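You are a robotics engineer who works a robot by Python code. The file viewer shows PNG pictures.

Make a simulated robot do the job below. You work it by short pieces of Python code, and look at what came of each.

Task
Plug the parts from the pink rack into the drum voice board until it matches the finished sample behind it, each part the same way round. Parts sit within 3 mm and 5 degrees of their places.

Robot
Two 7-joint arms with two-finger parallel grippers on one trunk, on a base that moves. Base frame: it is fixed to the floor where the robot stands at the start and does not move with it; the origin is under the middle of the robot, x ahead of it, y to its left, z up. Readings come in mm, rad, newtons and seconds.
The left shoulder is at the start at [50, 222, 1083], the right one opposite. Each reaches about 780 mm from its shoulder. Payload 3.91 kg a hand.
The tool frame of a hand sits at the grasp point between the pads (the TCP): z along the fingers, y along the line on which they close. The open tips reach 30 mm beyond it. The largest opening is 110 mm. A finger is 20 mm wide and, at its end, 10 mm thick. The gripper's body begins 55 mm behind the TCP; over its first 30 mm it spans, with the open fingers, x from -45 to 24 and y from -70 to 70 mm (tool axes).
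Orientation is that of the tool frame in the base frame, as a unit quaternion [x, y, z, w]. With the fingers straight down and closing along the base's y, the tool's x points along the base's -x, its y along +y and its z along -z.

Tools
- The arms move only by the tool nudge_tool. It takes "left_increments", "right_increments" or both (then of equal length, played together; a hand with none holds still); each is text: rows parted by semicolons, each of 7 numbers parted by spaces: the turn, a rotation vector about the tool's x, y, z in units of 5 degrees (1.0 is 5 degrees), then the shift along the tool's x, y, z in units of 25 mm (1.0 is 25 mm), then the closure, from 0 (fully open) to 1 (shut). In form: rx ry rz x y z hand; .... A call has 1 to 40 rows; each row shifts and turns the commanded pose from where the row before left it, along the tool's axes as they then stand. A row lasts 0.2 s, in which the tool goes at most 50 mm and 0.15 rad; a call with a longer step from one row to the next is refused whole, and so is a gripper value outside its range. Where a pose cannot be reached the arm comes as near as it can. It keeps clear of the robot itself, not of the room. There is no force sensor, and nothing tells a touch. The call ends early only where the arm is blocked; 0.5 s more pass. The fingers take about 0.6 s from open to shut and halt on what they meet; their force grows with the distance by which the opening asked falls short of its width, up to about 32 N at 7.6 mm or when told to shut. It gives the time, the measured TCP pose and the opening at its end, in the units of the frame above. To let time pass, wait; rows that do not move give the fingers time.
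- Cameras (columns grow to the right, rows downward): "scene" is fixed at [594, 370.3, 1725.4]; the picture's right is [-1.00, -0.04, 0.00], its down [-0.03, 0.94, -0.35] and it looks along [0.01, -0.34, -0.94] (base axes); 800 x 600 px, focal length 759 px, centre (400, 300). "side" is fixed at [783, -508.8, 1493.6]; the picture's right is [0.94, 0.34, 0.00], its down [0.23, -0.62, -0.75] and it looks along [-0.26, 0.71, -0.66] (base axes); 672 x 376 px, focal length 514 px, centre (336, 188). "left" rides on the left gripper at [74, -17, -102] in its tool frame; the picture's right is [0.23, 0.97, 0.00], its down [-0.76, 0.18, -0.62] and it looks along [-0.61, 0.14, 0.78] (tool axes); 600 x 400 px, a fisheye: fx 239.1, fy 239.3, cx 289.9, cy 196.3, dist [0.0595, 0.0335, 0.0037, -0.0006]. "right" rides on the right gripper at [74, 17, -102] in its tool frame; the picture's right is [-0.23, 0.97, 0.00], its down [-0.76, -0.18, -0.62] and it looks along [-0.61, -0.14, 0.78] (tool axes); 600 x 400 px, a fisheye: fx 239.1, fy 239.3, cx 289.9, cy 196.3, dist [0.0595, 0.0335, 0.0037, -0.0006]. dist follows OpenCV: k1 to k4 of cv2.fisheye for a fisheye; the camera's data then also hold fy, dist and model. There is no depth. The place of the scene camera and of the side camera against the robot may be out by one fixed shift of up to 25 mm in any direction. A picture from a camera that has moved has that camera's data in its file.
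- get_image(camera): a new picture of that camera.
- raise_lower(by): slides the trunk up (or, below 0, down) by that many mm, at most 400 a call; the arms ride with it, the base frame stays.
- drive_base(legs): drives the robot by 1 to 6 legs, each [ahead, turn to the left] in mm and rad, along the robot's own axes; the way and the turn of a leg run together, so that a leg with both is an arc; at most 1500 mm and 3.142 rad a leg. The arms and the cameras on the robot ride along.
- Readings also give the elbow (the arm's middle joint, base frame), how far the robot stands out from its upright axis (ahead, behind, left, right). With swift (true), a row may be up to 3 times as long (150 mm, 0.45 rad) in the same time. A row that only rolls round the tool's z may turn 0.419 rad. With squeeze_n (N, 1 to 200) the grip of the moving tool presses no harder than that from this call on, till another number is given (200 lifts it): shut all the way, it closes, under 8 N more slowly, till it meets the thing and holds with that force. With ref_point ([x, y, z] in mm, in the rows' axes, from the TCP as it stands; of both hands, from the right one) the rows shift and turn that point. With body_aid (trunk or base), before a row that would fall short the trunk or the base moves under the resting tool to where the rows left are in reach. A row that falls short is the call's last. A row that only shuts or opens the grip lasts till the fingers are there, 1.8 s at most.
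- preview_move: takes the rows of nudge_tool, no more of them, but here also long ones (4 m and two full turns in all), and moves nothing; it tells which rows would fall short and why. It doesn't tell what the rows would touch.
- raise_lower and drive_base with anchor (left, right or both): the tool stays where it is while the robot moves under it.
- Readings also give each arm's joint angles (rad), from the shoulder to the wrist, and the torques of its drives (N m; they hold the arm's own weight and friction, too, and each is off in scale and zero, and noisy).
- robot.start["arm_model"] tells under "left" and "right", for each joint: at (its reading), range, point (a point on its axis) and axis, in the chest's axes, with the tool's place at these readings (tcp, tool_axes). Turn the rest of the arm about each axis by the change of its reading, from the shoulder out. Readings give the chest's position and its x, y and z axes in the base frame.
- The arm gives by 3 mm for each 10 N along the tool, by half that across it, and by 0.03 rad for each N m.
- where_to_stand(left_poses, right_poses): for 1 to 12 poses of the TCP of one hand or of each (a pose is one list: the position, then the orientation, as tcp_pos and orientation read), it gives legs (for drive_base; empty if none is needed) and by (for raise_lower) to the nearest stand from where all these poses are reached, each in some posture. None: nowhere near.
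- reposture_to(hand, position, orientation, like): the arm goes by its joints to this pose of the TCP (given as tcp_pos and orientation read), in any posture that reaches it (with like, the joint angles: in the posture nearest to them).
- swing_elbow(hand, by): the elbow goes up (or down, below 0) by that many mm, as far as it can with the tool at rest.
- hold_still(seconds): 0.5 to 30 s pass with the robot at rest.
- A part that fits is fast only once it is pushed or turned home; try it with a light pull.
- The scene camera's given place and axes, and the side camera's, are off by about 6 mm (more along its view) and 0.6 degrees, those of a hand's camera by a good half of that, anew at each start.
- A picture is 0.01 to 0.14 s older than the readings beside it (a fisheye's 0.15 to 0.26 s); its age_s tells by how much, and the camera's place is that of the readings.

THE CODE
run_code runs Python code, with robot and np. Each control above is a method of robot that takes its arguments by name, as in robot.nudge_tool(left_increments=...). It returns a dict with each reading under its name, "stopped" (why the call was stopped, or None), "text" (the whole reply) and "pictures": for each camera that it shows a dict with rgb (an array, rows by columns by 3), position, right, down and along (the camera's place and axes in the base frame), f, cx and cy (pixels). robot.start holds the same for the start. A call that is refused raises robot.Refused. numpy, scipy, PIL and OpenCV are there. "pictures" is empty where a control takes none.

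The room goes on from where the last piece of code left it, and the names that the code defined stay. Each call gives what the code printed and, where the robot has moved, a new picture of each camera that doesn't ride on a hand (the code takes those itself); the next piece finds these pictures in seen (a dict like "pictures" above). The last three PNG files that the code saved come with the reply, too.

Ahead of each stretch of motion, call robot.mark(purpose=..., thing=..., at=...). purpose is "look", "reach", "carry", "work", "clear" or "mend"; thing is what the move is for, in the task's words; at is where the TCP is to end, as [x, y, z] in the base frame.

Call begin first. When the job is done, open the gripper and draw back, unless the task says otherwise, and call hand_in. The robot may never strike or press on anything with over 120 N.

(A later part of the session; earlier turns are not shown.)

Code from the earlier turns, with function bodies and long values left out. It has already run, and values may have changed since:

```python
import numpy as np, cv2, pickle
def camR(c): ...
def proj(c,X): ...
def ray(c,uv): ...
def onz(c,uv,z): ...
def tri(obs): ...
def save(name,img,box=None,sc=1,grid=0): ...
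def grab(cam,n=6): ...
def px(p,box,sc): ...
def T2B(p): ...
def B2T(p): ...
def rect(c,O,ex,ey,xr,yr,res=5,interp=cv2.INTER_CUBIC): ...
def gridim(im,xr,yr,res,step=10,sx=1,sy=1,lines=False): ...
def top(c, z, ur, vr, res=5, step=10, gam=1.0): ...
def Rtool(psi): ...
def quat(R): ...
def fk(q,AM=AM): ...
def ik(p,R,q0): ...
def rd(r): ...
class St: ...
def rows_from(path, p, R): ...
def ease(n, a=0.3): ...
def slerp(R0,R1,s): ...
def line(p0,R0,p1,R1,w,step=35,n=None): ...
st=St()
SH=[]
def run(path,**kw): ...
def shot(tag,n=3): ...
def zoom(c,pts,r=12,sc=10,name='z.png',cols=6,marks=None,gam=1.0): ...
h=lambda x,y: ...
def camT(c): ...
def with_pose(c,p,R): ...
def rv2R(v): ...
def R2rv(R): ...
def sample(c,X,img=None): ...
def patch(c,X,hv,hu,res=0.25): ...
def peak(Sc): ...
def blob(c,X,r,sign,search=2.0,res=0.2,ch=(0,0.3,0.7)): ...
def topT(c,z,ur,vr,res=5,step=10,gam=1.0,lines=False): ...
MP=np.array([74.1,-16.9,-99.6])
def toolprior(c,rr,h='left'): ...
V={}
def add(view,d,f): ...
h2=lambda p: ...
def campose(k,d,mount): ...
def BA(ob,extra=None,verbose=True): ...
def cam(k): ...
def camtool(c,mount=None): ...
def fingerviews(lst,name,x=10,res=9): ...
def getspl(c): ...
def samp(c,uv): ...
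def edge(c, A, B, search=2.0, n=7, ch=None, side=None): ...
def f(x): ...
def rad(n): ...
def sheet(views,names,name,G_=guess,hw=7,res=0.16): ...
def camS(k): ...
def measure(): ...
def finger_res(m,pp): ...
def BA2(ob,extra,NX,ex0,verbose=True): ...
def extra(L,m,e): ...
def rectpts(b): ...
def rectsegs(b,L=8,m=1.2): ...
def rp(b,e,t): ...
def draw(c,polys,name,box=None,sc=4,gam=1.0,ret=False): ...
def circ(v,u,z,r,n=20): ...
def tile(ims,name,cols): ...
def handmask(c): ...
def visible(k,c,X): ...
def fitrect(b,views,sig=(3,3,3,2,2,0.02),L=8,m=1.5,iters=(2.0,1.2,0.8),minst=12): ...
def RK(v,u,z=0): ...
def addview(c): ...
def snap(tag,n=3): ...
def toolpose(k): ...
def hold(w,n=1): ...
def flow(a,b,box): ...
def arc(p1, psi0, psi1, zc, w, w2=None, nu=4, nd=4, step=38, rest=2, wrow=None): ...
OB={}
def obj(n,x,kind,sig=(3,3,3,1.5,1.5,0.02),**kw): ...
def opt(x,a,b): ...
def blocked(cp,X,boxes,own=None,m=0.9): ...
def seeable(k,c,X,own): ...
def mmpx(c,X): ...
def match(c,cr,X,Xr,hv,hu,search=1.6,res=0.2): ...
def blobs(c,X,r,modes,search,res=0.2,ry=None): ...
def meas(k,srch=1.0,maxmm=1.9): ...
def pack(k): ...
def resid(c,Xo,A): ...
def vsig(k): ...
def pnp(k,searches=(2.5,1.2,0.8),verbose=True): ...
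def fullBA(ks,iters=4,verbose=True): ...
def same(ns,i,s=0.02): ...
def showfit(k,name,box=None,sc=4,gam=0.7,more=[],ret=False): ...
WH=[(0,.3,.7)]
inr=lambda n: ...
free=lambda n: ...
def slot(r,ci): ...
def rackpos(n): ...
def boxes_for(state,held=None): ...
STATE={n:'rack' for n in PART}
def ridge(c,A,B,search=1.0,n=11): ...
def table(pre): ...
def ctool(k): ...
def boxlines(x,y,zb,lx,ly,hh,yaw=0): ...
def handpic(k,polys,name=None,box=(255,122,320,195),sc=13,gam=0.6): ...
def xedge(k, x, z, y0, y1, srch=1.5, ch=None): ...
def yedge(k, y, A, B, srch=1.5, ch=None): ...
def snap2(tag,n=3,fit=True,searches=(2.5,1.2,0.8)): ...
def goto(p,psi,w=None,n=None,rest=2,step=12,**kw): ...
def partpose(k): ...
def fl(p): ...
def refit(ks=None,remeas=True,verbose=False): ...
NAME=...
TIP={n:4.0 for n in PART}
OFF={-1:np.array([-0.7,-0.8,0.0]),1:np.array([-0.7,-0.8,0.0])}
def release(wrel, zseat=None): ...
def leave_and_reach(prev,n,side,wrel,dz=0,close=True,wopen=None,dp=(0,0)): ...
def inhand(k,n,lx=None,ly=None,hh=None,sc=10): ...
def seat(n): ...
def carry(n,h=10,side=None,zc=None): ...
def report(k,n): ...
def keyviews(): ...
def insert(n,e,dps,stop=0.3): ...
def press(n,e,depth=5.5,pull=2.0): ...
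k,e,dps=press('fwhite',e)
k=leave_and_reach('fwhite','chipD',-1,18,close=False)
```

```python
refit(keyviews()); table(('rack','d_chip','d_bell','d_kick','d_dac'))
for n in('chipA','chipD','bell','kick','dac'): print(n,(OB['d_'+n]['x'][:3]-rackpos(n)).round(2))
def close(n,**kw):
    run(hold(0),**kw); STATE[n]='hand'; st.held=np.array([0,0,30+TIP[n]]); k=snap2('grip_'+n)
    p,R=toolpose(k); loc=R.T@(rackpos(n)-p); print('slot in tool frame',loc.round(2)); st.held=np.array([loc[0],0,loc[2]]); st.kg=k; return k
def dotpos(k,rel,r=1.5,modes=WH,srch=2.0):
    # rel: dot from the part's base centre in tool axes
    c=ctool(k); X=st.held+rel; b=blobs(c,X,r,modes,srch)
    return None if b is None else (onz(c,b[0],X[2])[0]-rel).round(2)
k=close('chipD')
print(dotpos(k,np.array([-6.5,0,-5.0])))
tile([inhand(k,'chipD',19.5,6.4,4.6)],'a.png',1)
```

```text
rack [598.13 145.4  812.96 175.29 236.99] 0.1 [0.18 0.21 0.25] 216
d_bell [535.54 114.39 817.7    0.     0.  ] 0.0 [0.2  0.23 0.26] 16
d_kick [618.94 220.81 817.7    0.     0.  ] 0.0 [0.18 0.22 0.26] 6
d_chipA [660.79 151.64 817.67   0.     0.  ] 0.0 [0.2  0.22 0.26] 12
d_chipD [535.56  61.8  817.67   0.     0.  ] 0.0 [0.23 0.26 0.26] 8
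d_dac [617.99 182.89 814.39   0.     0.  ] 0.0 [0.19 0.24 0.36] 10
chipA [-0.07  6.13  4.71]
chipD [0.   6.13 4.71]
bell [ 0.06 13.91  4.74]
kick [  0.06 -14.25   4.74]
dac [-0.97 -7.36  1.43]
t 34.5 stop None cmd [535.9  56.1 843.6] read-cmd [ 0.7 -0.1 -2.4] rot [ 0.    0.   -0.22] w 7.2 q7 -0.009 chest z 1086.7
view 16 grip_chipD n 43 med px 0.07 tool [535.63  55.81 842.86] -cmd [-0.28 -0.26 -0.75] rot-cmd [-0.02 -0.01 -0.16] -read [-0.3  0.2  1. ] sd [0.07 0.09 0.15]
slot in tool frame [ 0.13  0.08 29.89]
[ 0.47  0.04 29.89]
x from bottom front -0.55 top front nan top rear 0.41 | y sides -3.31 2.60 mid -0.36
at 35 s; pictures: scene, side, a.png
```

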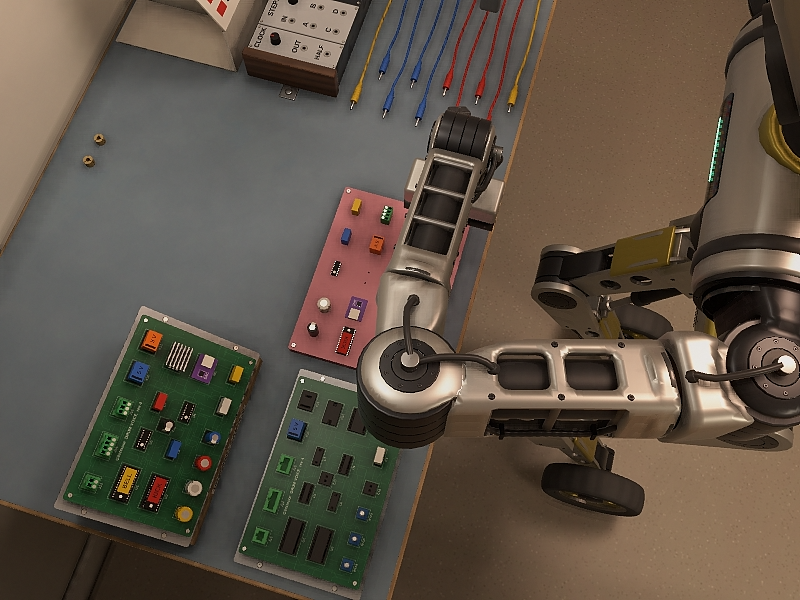

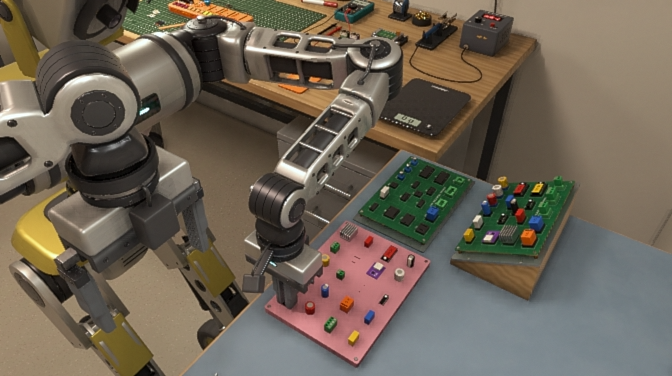

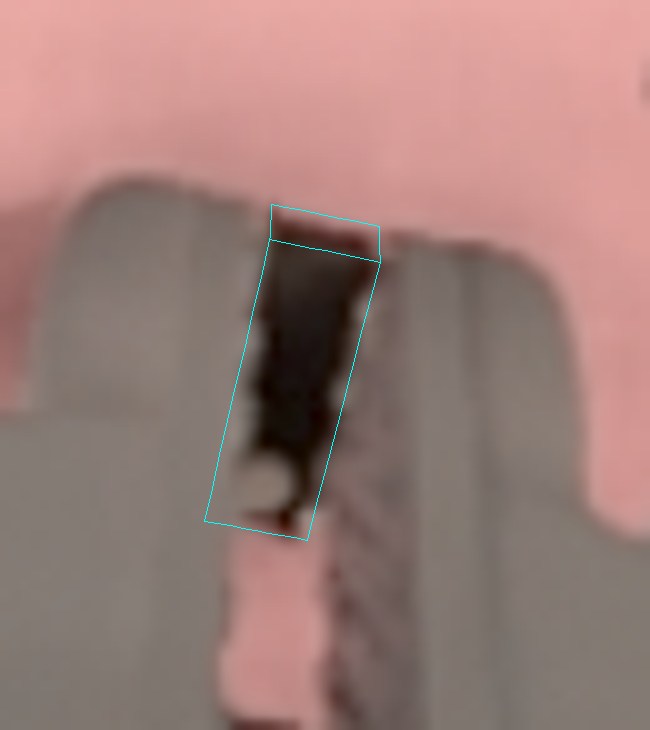

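```python
print(dotpos(k,np.array([-6.13,0,-4.7])))
V[15]['vs']=np.array([.7,.7,1.5,1.5,1.5,2])
st.held[0]=0.15
k=carry('chipD',h=9)
print(dotpos(k,np.array([-6.13,0,-4.7])))
tile([inhand(k,'chipD',19,6.4,4.6),showfit(k,None,(120,0,450,240),3,ret=True)],'a.png',2)
```

```text
[-0.1   0.07 29.89]
t 39.0 stop None cmd [572.1 380.9 858. ] read-cmd [-0.3  0.4 -0.5] rot [ 0.    0.   -0.19] w 7.0 q7 -0.967 chest z 1088.4
view 17 hover_chipD n 127 med px 0.13 tool [570.59 380.68 857.71] -cmd [-1.47 -0.19 -0.3 ] rot-cmd [ 0.02 -0.03 -0.14] -read [-0.2 -1.1 -0.6] sd [0.06 0.05 0.06]
   part-seat [-1.    0.32  8.6 ] yaw -0.14 torques [6.42, 0.16, 5.71, -0.07]
[-0.    0.36 29.89]
x from bottom front 0.01 top front -0.22 top rear 0.13 | y sides -3.65 3.00 mid -0.32
at 39 s; pictures: scene, side, a.png
```

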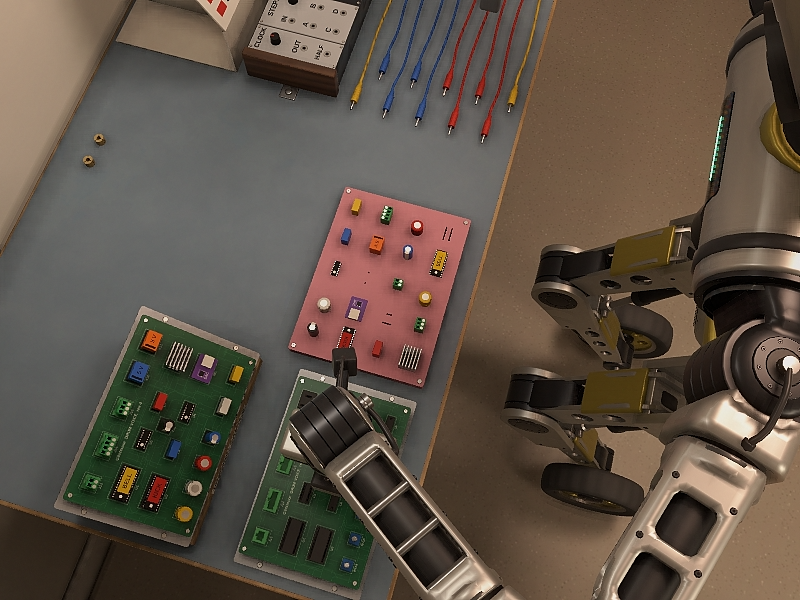

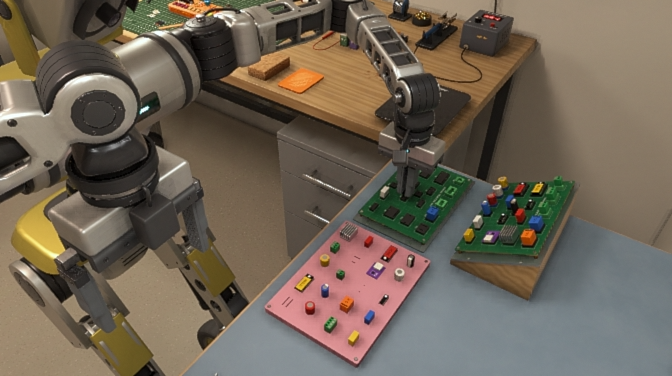

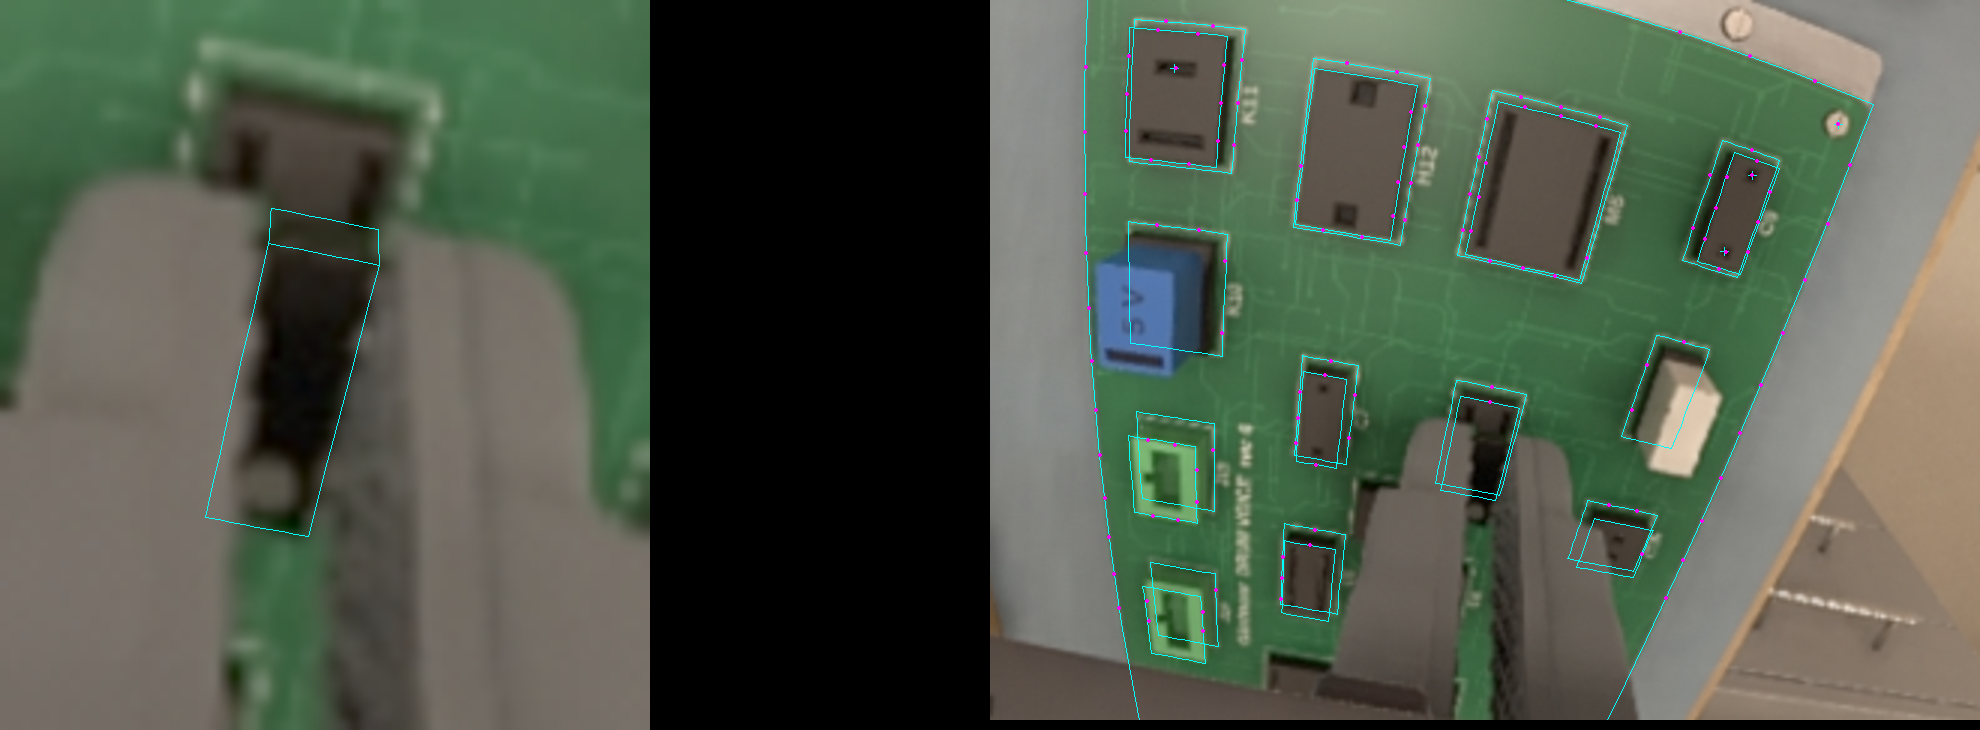

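```python
refit(keyviews()); st.held[0]=0.0
e,dps=report(st.kh,'chipD')
k,e,dps=insert('chipD',e*[0.8,1,1],0,stop=0.5)
tile([inhand(k,'chipD',19,6.4,4.6)],'a.png',1)
```

```text
part-seat [-1.    0.49  8.61] yaw -0.13 torques [6.42, 0.16, 5.71, -0.07]
t 40.3 stop None cmd [572.9 380.4 849.9] read-cmd [-1.4 -0.3 -0.2] rot [ 0.16  0.02 -0.19] w 7.0 q7 -0.962 chest z 1088.4
view 18 in_chipD n 132 med px 0.12 tool [571.33 379.79 849.26] -cmd [-1.53 -0.59 -0.64] rot-cmd [ 0.1  -0.02 -0.13] -read [-0.1 -0.7 -0.4] sd [0.05 0.04 0.06]
   part-seat [-0.27 -0.49  0.13] yaw -0.12 torques [5.89, 0.25, 5.56, 0.51]
x from bottom front 0.02 top front -0.14 top rear 0.04 | y sides -3.50 3.08 mid -0.21
at 40 s; pictures: scene, side, a.png
```

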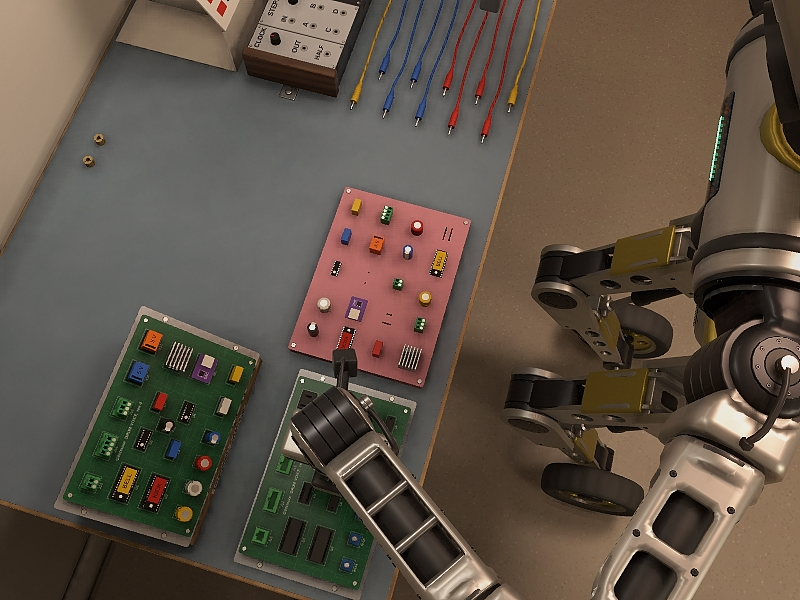

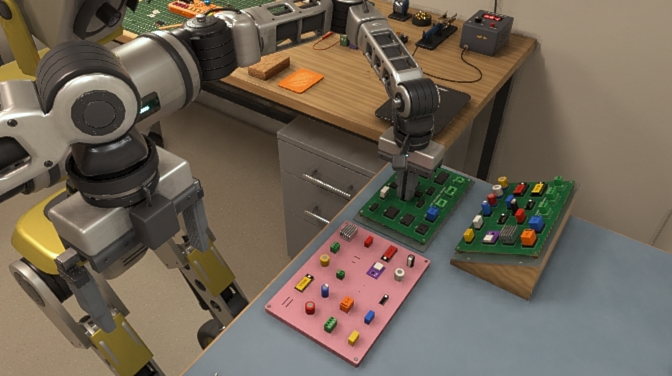

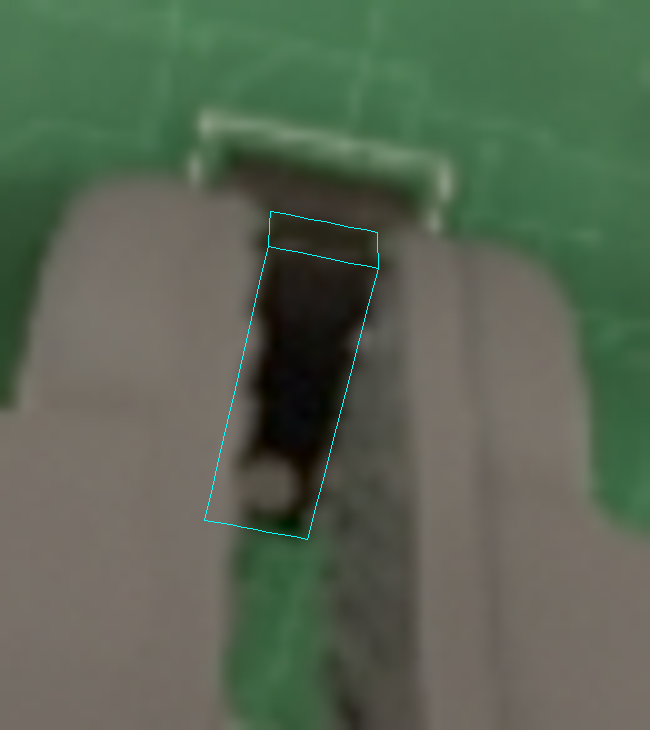

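```python
k,e,dps=press('chipD',e)
tile([inhand(k,'chipD',19,6.4,4.6)],'a.png',1)
```

```text
t 41.8 stop None cmd [572.9 380.4 851.1] read-cmd [-1.   0.1 -1.7] rot [ 0.09 -0.07 -0.19] w 7.0 q7 -0.96 chest z 1088.3
view 19 pull_chipD n 134 med px 0.12 tool [571.67 380.14 848.88] -cmd [-1.19 -0.24 -2.25] rot-cmd [ 0.16  0.06 -0.1 ] -read [ 0.1 -0.4 -0.1] sd [0.05 0.04 0.06]
   part-seat [ 0.03 -0.11 -0.25] yaw -0.1 torques [6.58, -0.39, 6.7, 0.91]
   HELD
x from bottom front -0.12 top front 0.82 top rear 0.06 | y sides -3.69 2.97 mid -0.36
at 42 s; pictures: scene, side, a.png
```

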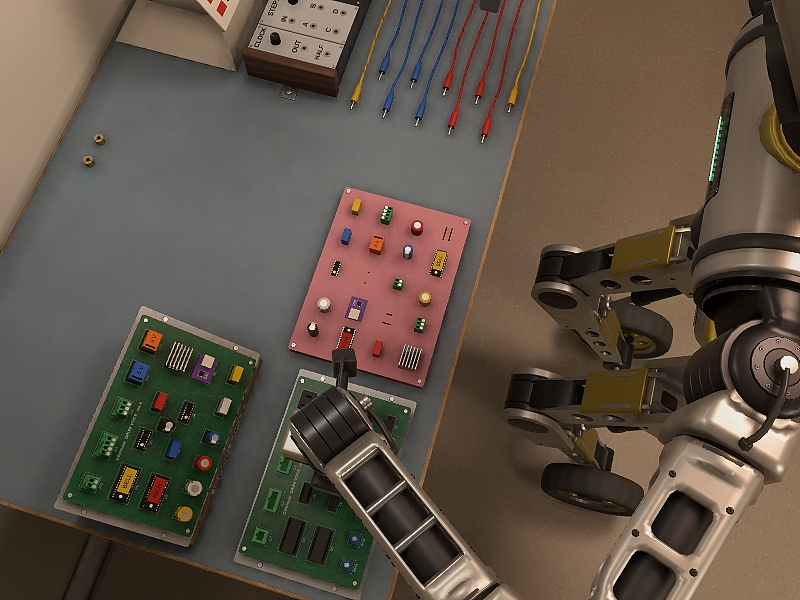

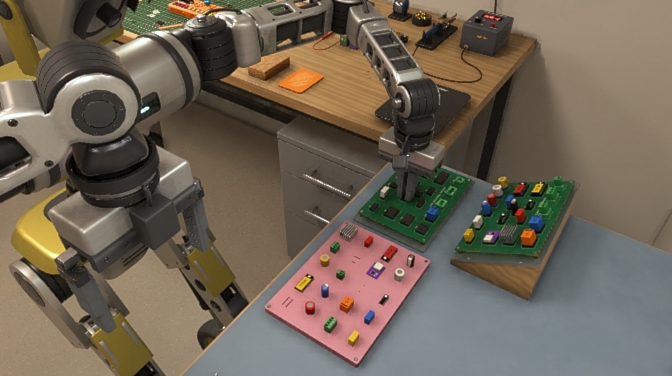

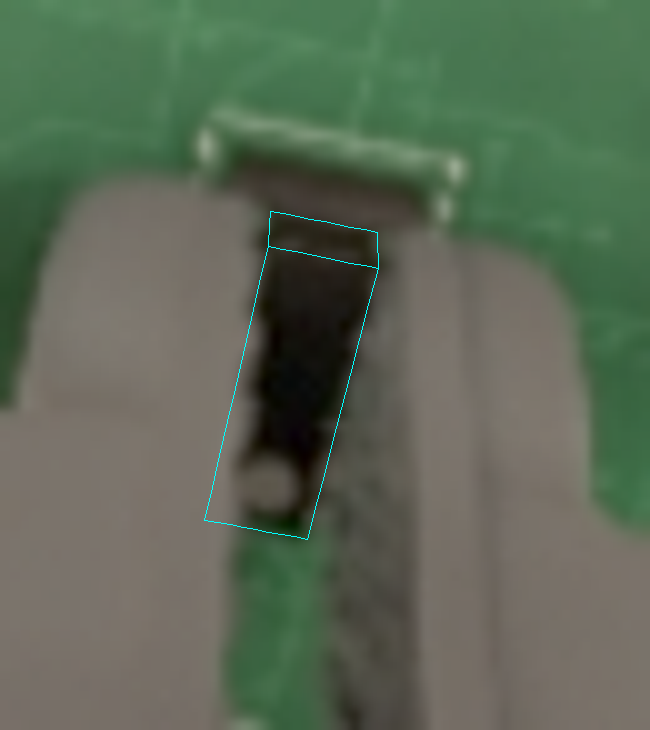

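```python
for j in (13,14,18,19):
    rr=V[j]['rd']; print(j,'vision',toolpose(j)[0][2].round(2),'tcp',rr['left_tcp_pos'][2],'cam',(V[j]['position']-toolpose(j)[1]@MP)[2].round(2),'fk',(rr['chest position'][2]+fk(rr['left_joint angles'])[0][2]).round(2))
OFF[-1]=np.array([-0.5,-0.5,0.0])
k=leave_and_reach('chipD','fyellow',-1,18)
tile([inhand(k,'fyellow'),showfit(k,None,(120,0,450,240),3,ret=True)],'a.png',2)
```

```text
13 vision 854.12 tcp 853.7 cam 854.15 fk 852.87
14 vision 853.6 tcp 856.4 cam 855.39 fk 854.73
18 vision 849.26 tcp 849.7 cam 849.62 fk 849.51
19 vision 848.88 tcp 849.4 cam 848.72 fk 848.9
t 42.5 stop None cmd [572.9 380.4 851.1] read-cmd [ 0.3 -1.  -1.2] rot [ 0.09 -0.07 -0.19] w 18.2 q7 -0.958 chest z 1088.4
t 47.4 stop None cmd [661.6  56.4 846.9] read-cmd [ 0.2 -0.9 -0.5] rot [-0.09  0.07 -0.07] w 8.3 q7 -0.44 chest z 1086.0
view 20 grip_fyellow n 31 med px 0.08 tool [660.53  57.02 846.96] -cmd [-1.07  0.67  0.03] rot-cmd [-0.06 -0.04 -0.11] -read [-0.9  1.3 -0.3] sd [0.07 0.09 0.16]
slot in tool frame [ 1.13 -0.55 34.03]
x from bottom front 0.30 top front 0.66 top rear 0.54 | y sides -4.46 3.94 mid -0.26
at 47 s; pictures: scene, side, a.png
```

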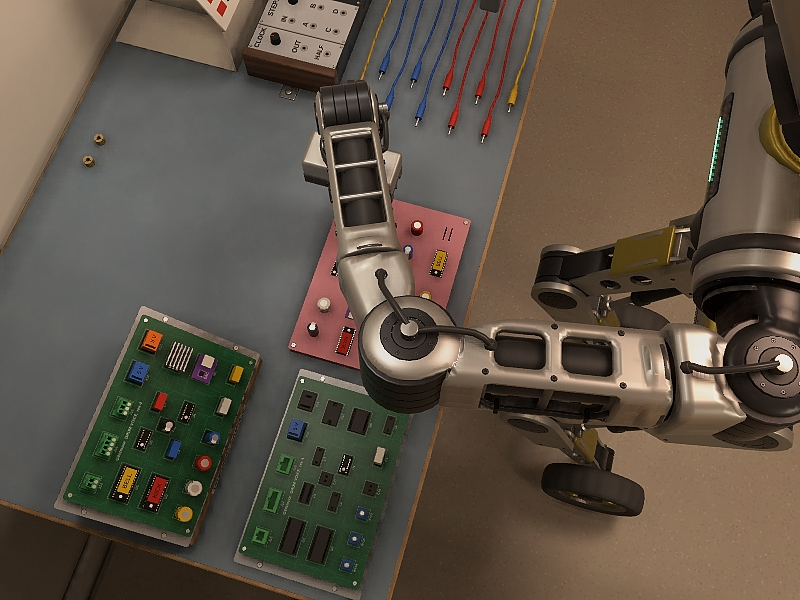

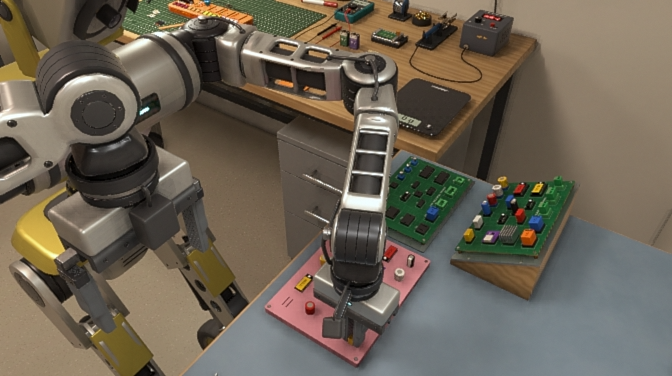

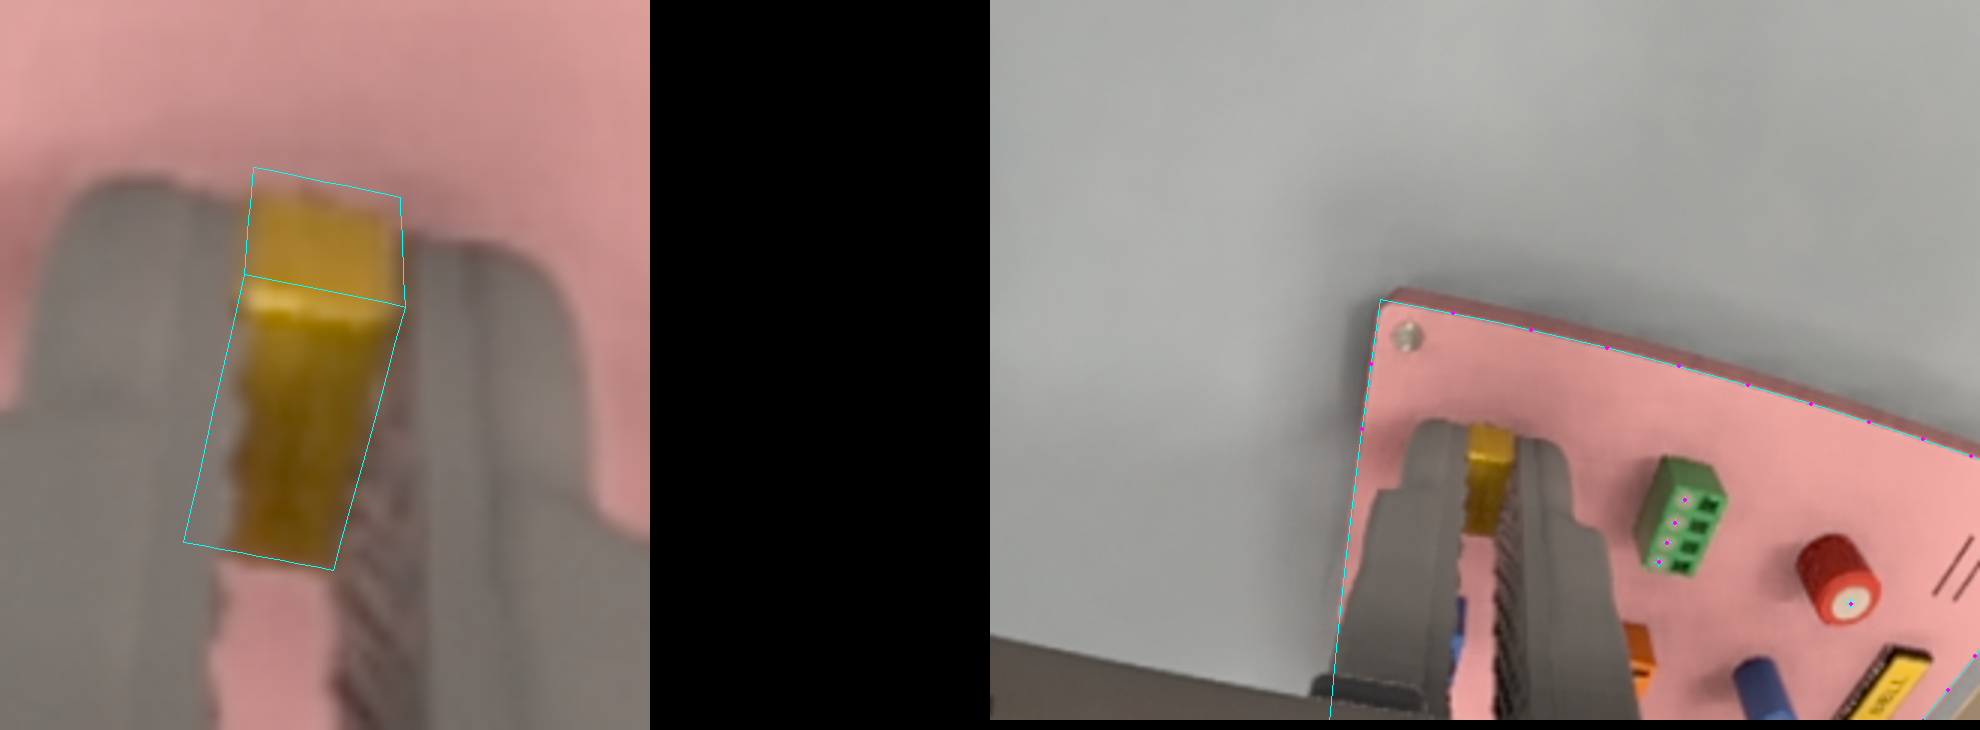

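```python
refit(keyviews()); p,R=toolpose(k); print(R.T@(rackpos('fyellow')-p))
st.held[0]=0.4; OFF[-1]=np.array([-0.7,-0.6,-0.2])
k=carry('fyellow',h=9)
tile([inhand(k,'fyellow'),showfit(k,None,(120,0,450,240),3,ret=True)],'a.png',2)
```

```text
[ 1.0925 -0.5085 34.1131]
t 51.7 stop None cmd [536.5 321.6 862.5] read-cmd [-1.  -0.4  0.6] rot [-0.09  0.07 -0.03] w 7.8 q7 -0.714 chest z 1088.4
view 21 hover_fyellow n 123 med px 0.12 tool [535.65 320.68 862.03] -cmd [-0.82 -0.92 -0.43] rot-cmd [-0.12  0.01 -0.02] -read [ 0.4  0.2 -1. ] sd [0.07 0.07 0.12]
   part-seat [-0.13 -0.39  8.77] yaw -0.02 torques [5.7, -0.29, 5.41, -0.18]
x from bottom front 0.04 top front -0.40 top rear 0.84 | y sides -4.43 4.12 mid -0.16
at 52 s; pictures: scene, side, a.png
```

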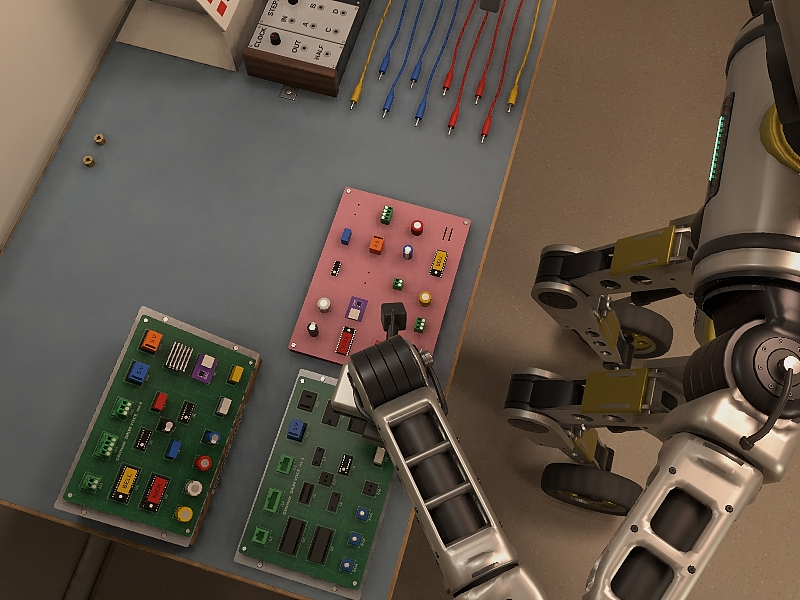

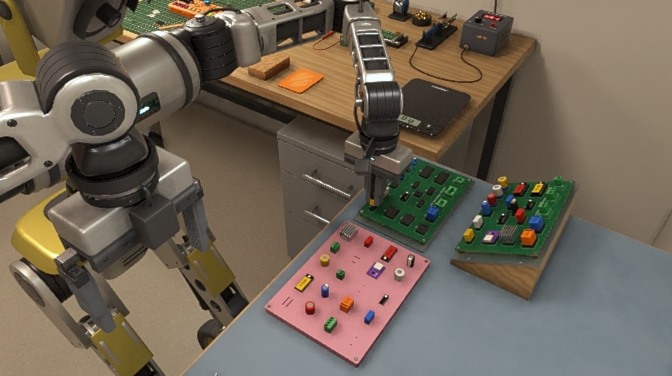

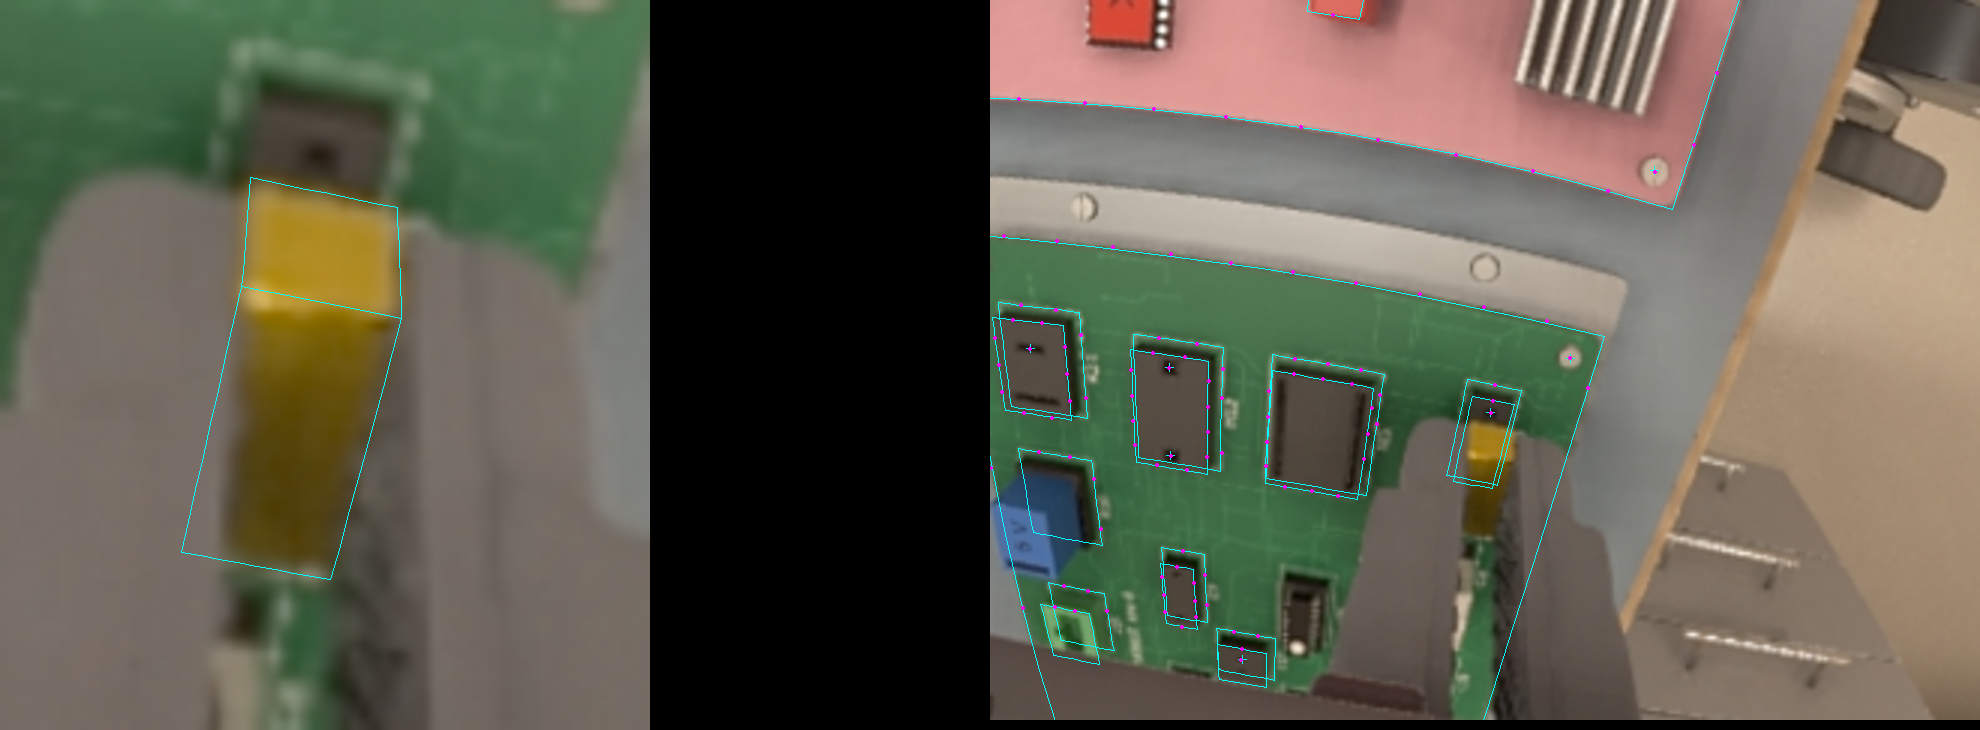

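```python
st.held[:2]=[0.2,-0.1]
e,dps=report(st.kh,'fyellow')
k,e,dps=insert('fyellow',e-[0,0.25,0],0,stop=0.5)
def rz(k):
    rr=V[k]['rd']; return np.mean([rr['left_tcp_pos'][2],(V[k]['position']-toolpose(k)[1]@MP)[2],rr['chest position'][2]+fk(rr['left_joint angles'])[0][2]])
def zmove(n,dz,rows=2,rest=3,tag='push'):
    c=B2T(st.p); z1=st.zs+dz
    run([(T2B([c[0],c[1],c[2]+(z1-c[2])*(i+1)/rows]),st.R,st.w) for i in range(rows)]+[(T2B([c[0],c[1],z1]),st.R,st.w)]*rest)
    k=snap2(tag+'_'+n); V[k]['vs']=np.array([1,1,1.5,2,2,2.]); e,d=report(k,n); print('   readings z - seat %.2f'%(rz(k)-st.zs)); return k,e
st.zs=B2T(st.p)[2]+st.off[2]-e[2]
if e[2]<1.5:
    k,e=zmove('fyellow',-5.5)
    tile([inhand(k,'fyellow')],'a.png',1)
```

```text
part-seat [-0.03 -0.19  8.77] yaw -0.02 torques [5.7, -0.29, 5.41, -0.18]
t 53.1 stop None cmd [536.5 322.  854.2] read-cmd [-0.3 -0.6 -2. ] rot [-0.09  0.07 -0.03] w 7.8 q7 -0.716 chest z 1088.4
view 22 in_fyellow n 112 med px 0.12 tool [535.54 321.47 854.34] -cmd [-0.96 -0.58  0.15] rot-cmd [-0.16 -0.01 -0.05] -read [ 0.2 -0.5  1.3] sd [0.06 0.07 0.11]
   part-seat [-0.12  0.57  1.08] yaw -0.05 torques [5.16, -0.19, 5.02, -0.08]
t 54.2 stop None cmd [536.5 322.  847.8] read-cmd [ 0.5 -0.2  4.8] rot [-0.16 -0.02 -0.03] w 7.8 q7 -0.716 chest z 1087.8
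view 23 push_fyellow n 112 med px 0.12 tool [535.7  321.13 852.74] -cmd [-0.81 -0.92  4.98] rot-cmd [-0.15 -0.09 -0.05] -read [-0.2 -0.3 -0.5] sd [0.06 0.07 0.11]
   part-seat [ 0.08  0.24 -0.52] yaw -0.05 torques [2.97, 0.13, 2.39, -0.55]
   readings z - seat -0.47
x from bottom front -0.02 top front -0.53 top rear 0.07 | y sides -4.39 4.11 mid -0.14
at 54 s; pictures: scene, side, a.png
```

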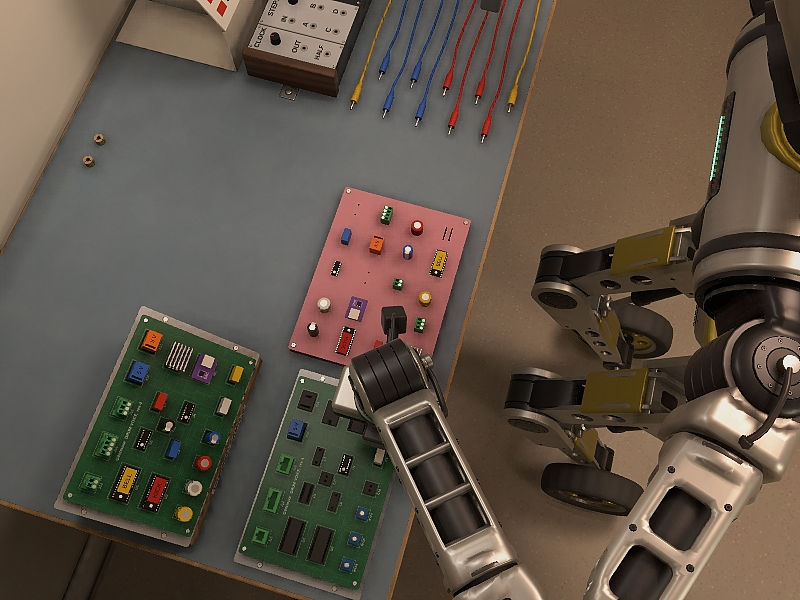

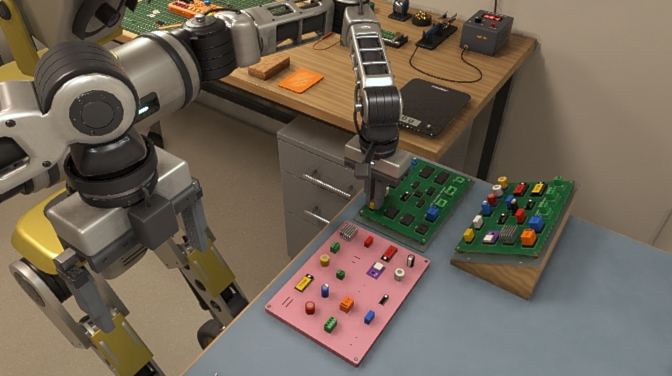

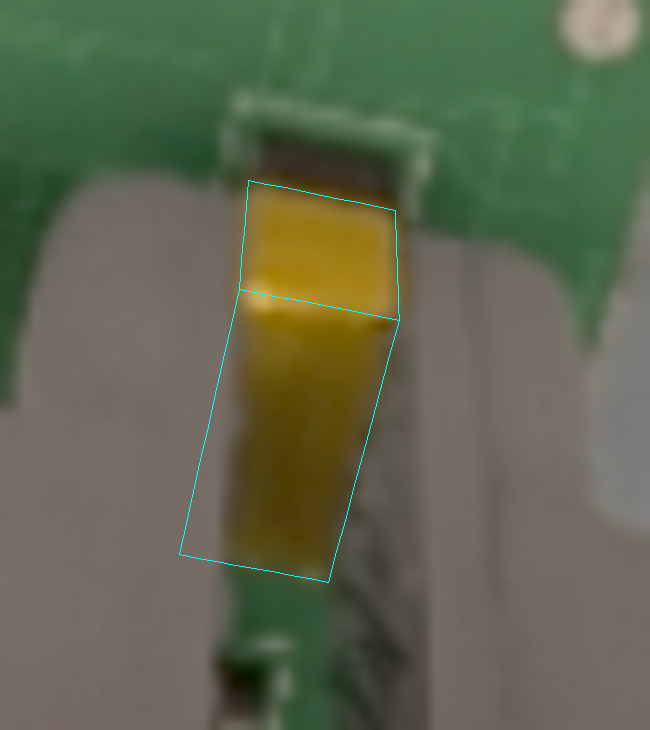

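```python
st.zs+=e[2]
k,e=zmove('fyellow',1.3,rows=2,rest=3,tag='pull')
```

```text
t 55.3 stop None cmd [536.5 322.  854. ] read-cmd [ 0.6 -0.3 -1.4] rot [-0.09  0.07 -0.03] w 7.8 q7 -0.712 chest z 1087.6
view 24 pull_fyellow n 111 med px 0.12 tool [535.83 321.08 852.68] -cmd [-0.67 -0.97 -1.37] rot-cmd [-0.12  0.04 -0.03] -read [-0.9 -0.5 -0.8] sd [0.06 0.07 0.11]
   part-seat [ 0.14  0.2  -0.58] yaw -0.03 torques [6.17, 0.16, 5.97, 0.15]
   readings z - seat 0.24
at 55 s; pictures: scene, side
```

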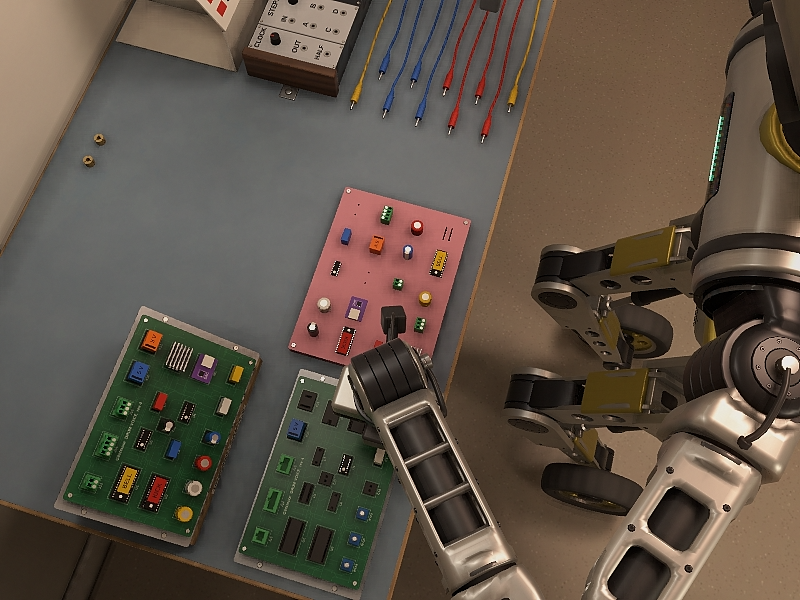

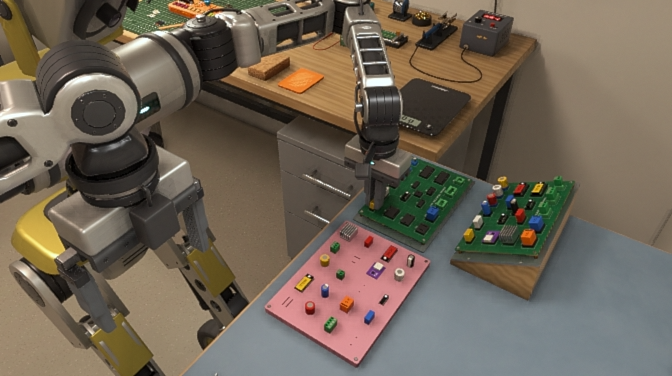

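```python
robot.mark(purpose='clear',thing=NAME['fyellow'],at=fl(B2T(st.p)))
run(hold(18)); STATE['fyellow']='board'; st.held=None
g=seat('fwhite')+[0,0,34]; robot.mark(purpose='mend',thing=NAME['fwhite'],at=fl(g))
t=g-np.array([-0.6,-0.8,-0.1]); c=B2T(st.p)
pts=[[c[0],c[1],858],[c[0],c[1]+1,865],[c[0],c[1]+10,869],[t[0],t[1]-10,869],[t[0],t[1]-1,865],[t[0],t[1],858],[t[0],t[1],t[2]+1],t,t]
path=[(T2B(p),st.R,18) for p in pts]; run(path+[(path[-1][0],st.R,0)])
STATE['fwhite']='hand'; st.held=np.array([0,0,34.]); k=snap2('in_regrip_fwhite')
p,R=toolpose(k); loc=R.T@(seat('fwhite')-[0,0,0.5]-p); print(loc); st.held=np.array([loc[0],0,loc[2]])
tile([inhand(k,'fwhite')],'a.png',1); e,_=report(k,'fwhite'); st.zs=p[2]
```

```text
t 55.9 stop None cmd [536.5 322.  854. ] read-cmd [-0.7 -1.4 -0.2] rot [-0.09  0.07 -0.03] w 17.9 q7 -0.714 chest z 1087.7
t 58.3 stop None cmd [536.3 361.3 853.3] read-cmd [-0.2 -1.7  0.1] rot [-0.09  0.07 -0.03] w 8.1 q7 -0.853 chest z 1087.7
view 25 in_regrip_fwhite n 136 med px 0.11 tool [535.32 359.65 853.23] -cmd [-1.02 -1.62 -0.1 ] rot-cmd [-0.08  0.01 -0.03] -read [-0.8 -0.2 -0.3] sd [0.05 0.06 0.1 ]
[-0.8673 -0.4303 34.5   ]
x from bottom front -1.28 top front -1.81 top rear -1.17 | y sides -4.07 4.23 mid 0.08
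   part-seat [-0.43 -0.   -0.5 ] yaw -0.03 torques [4.98, -0.11, 4.78, 0.54]
at 58 s; pictures: scene, side, a.png
```

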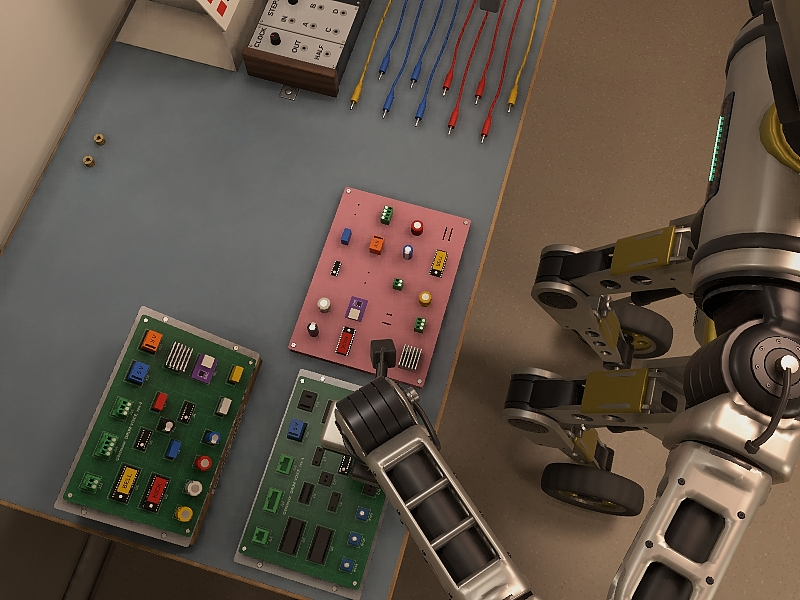

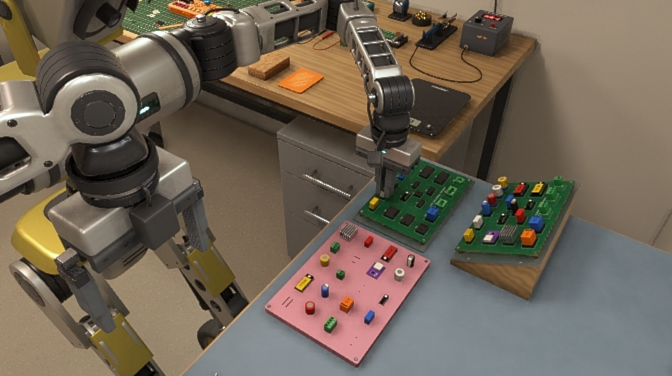

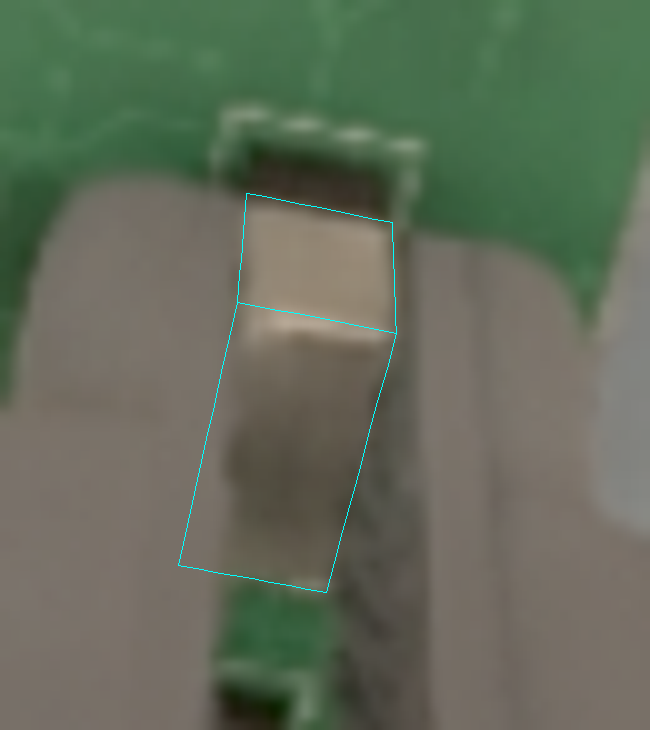

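```python
k,e=zmove('fwhite',-6.0)
st.zs=toolpose(k)[0][2]
k,e=zmove('fwhite',1.3,tag='pull')
```

```text
t 59.4 stop None cmd [536.3 361.3 847.2] read-cmd [-0.1 -1.8  6.1] rot [ 0.32  0.04 -0.1 ] w 7.8 q7 -0.852 chest z 1086.9
view 26 push_fwhite n 133 med px 0.10 tool [535.57 359.55 853.07] -cmd [-0.77 -1.72  5.84] rot-cmd [ 0.19 -0.12 -0.04] -read [-0.7 -0.7  0. ] sd [0.05 0.06 0.1 ]
   part-seat [-0.1   0.07 -0.66] yaw -0.04 torques [2.14, -0.5, 2.19, -0.12]
   readings z - seat -0.89
t 61.3 stop None cmd [536.3 361.3 854.4] read-cmd [-0.5 -0.6  1.5] rot [-0.02  0.16 -0.1 ] w 7.8 q7 -0.855 chest z 1087.1
view 27 pull_fwhite n 135 med px 0.12 tool [535.76 359.58 853.2 ] -cmd [-0.58 -1.68 -1.17] rot-cmd [-0.07  0.09 -0.03] -read [ 0.1 -1.  -3.1] sd [0.05 0.06 0.1 ]
   part-seat [-0.04 -0.06 -0.53] yaw -0.03 torques [5.63, 0.3, 5.54, -0.08]
   readings z - seat 2.56
at 61 s; pictures: scene, side
```

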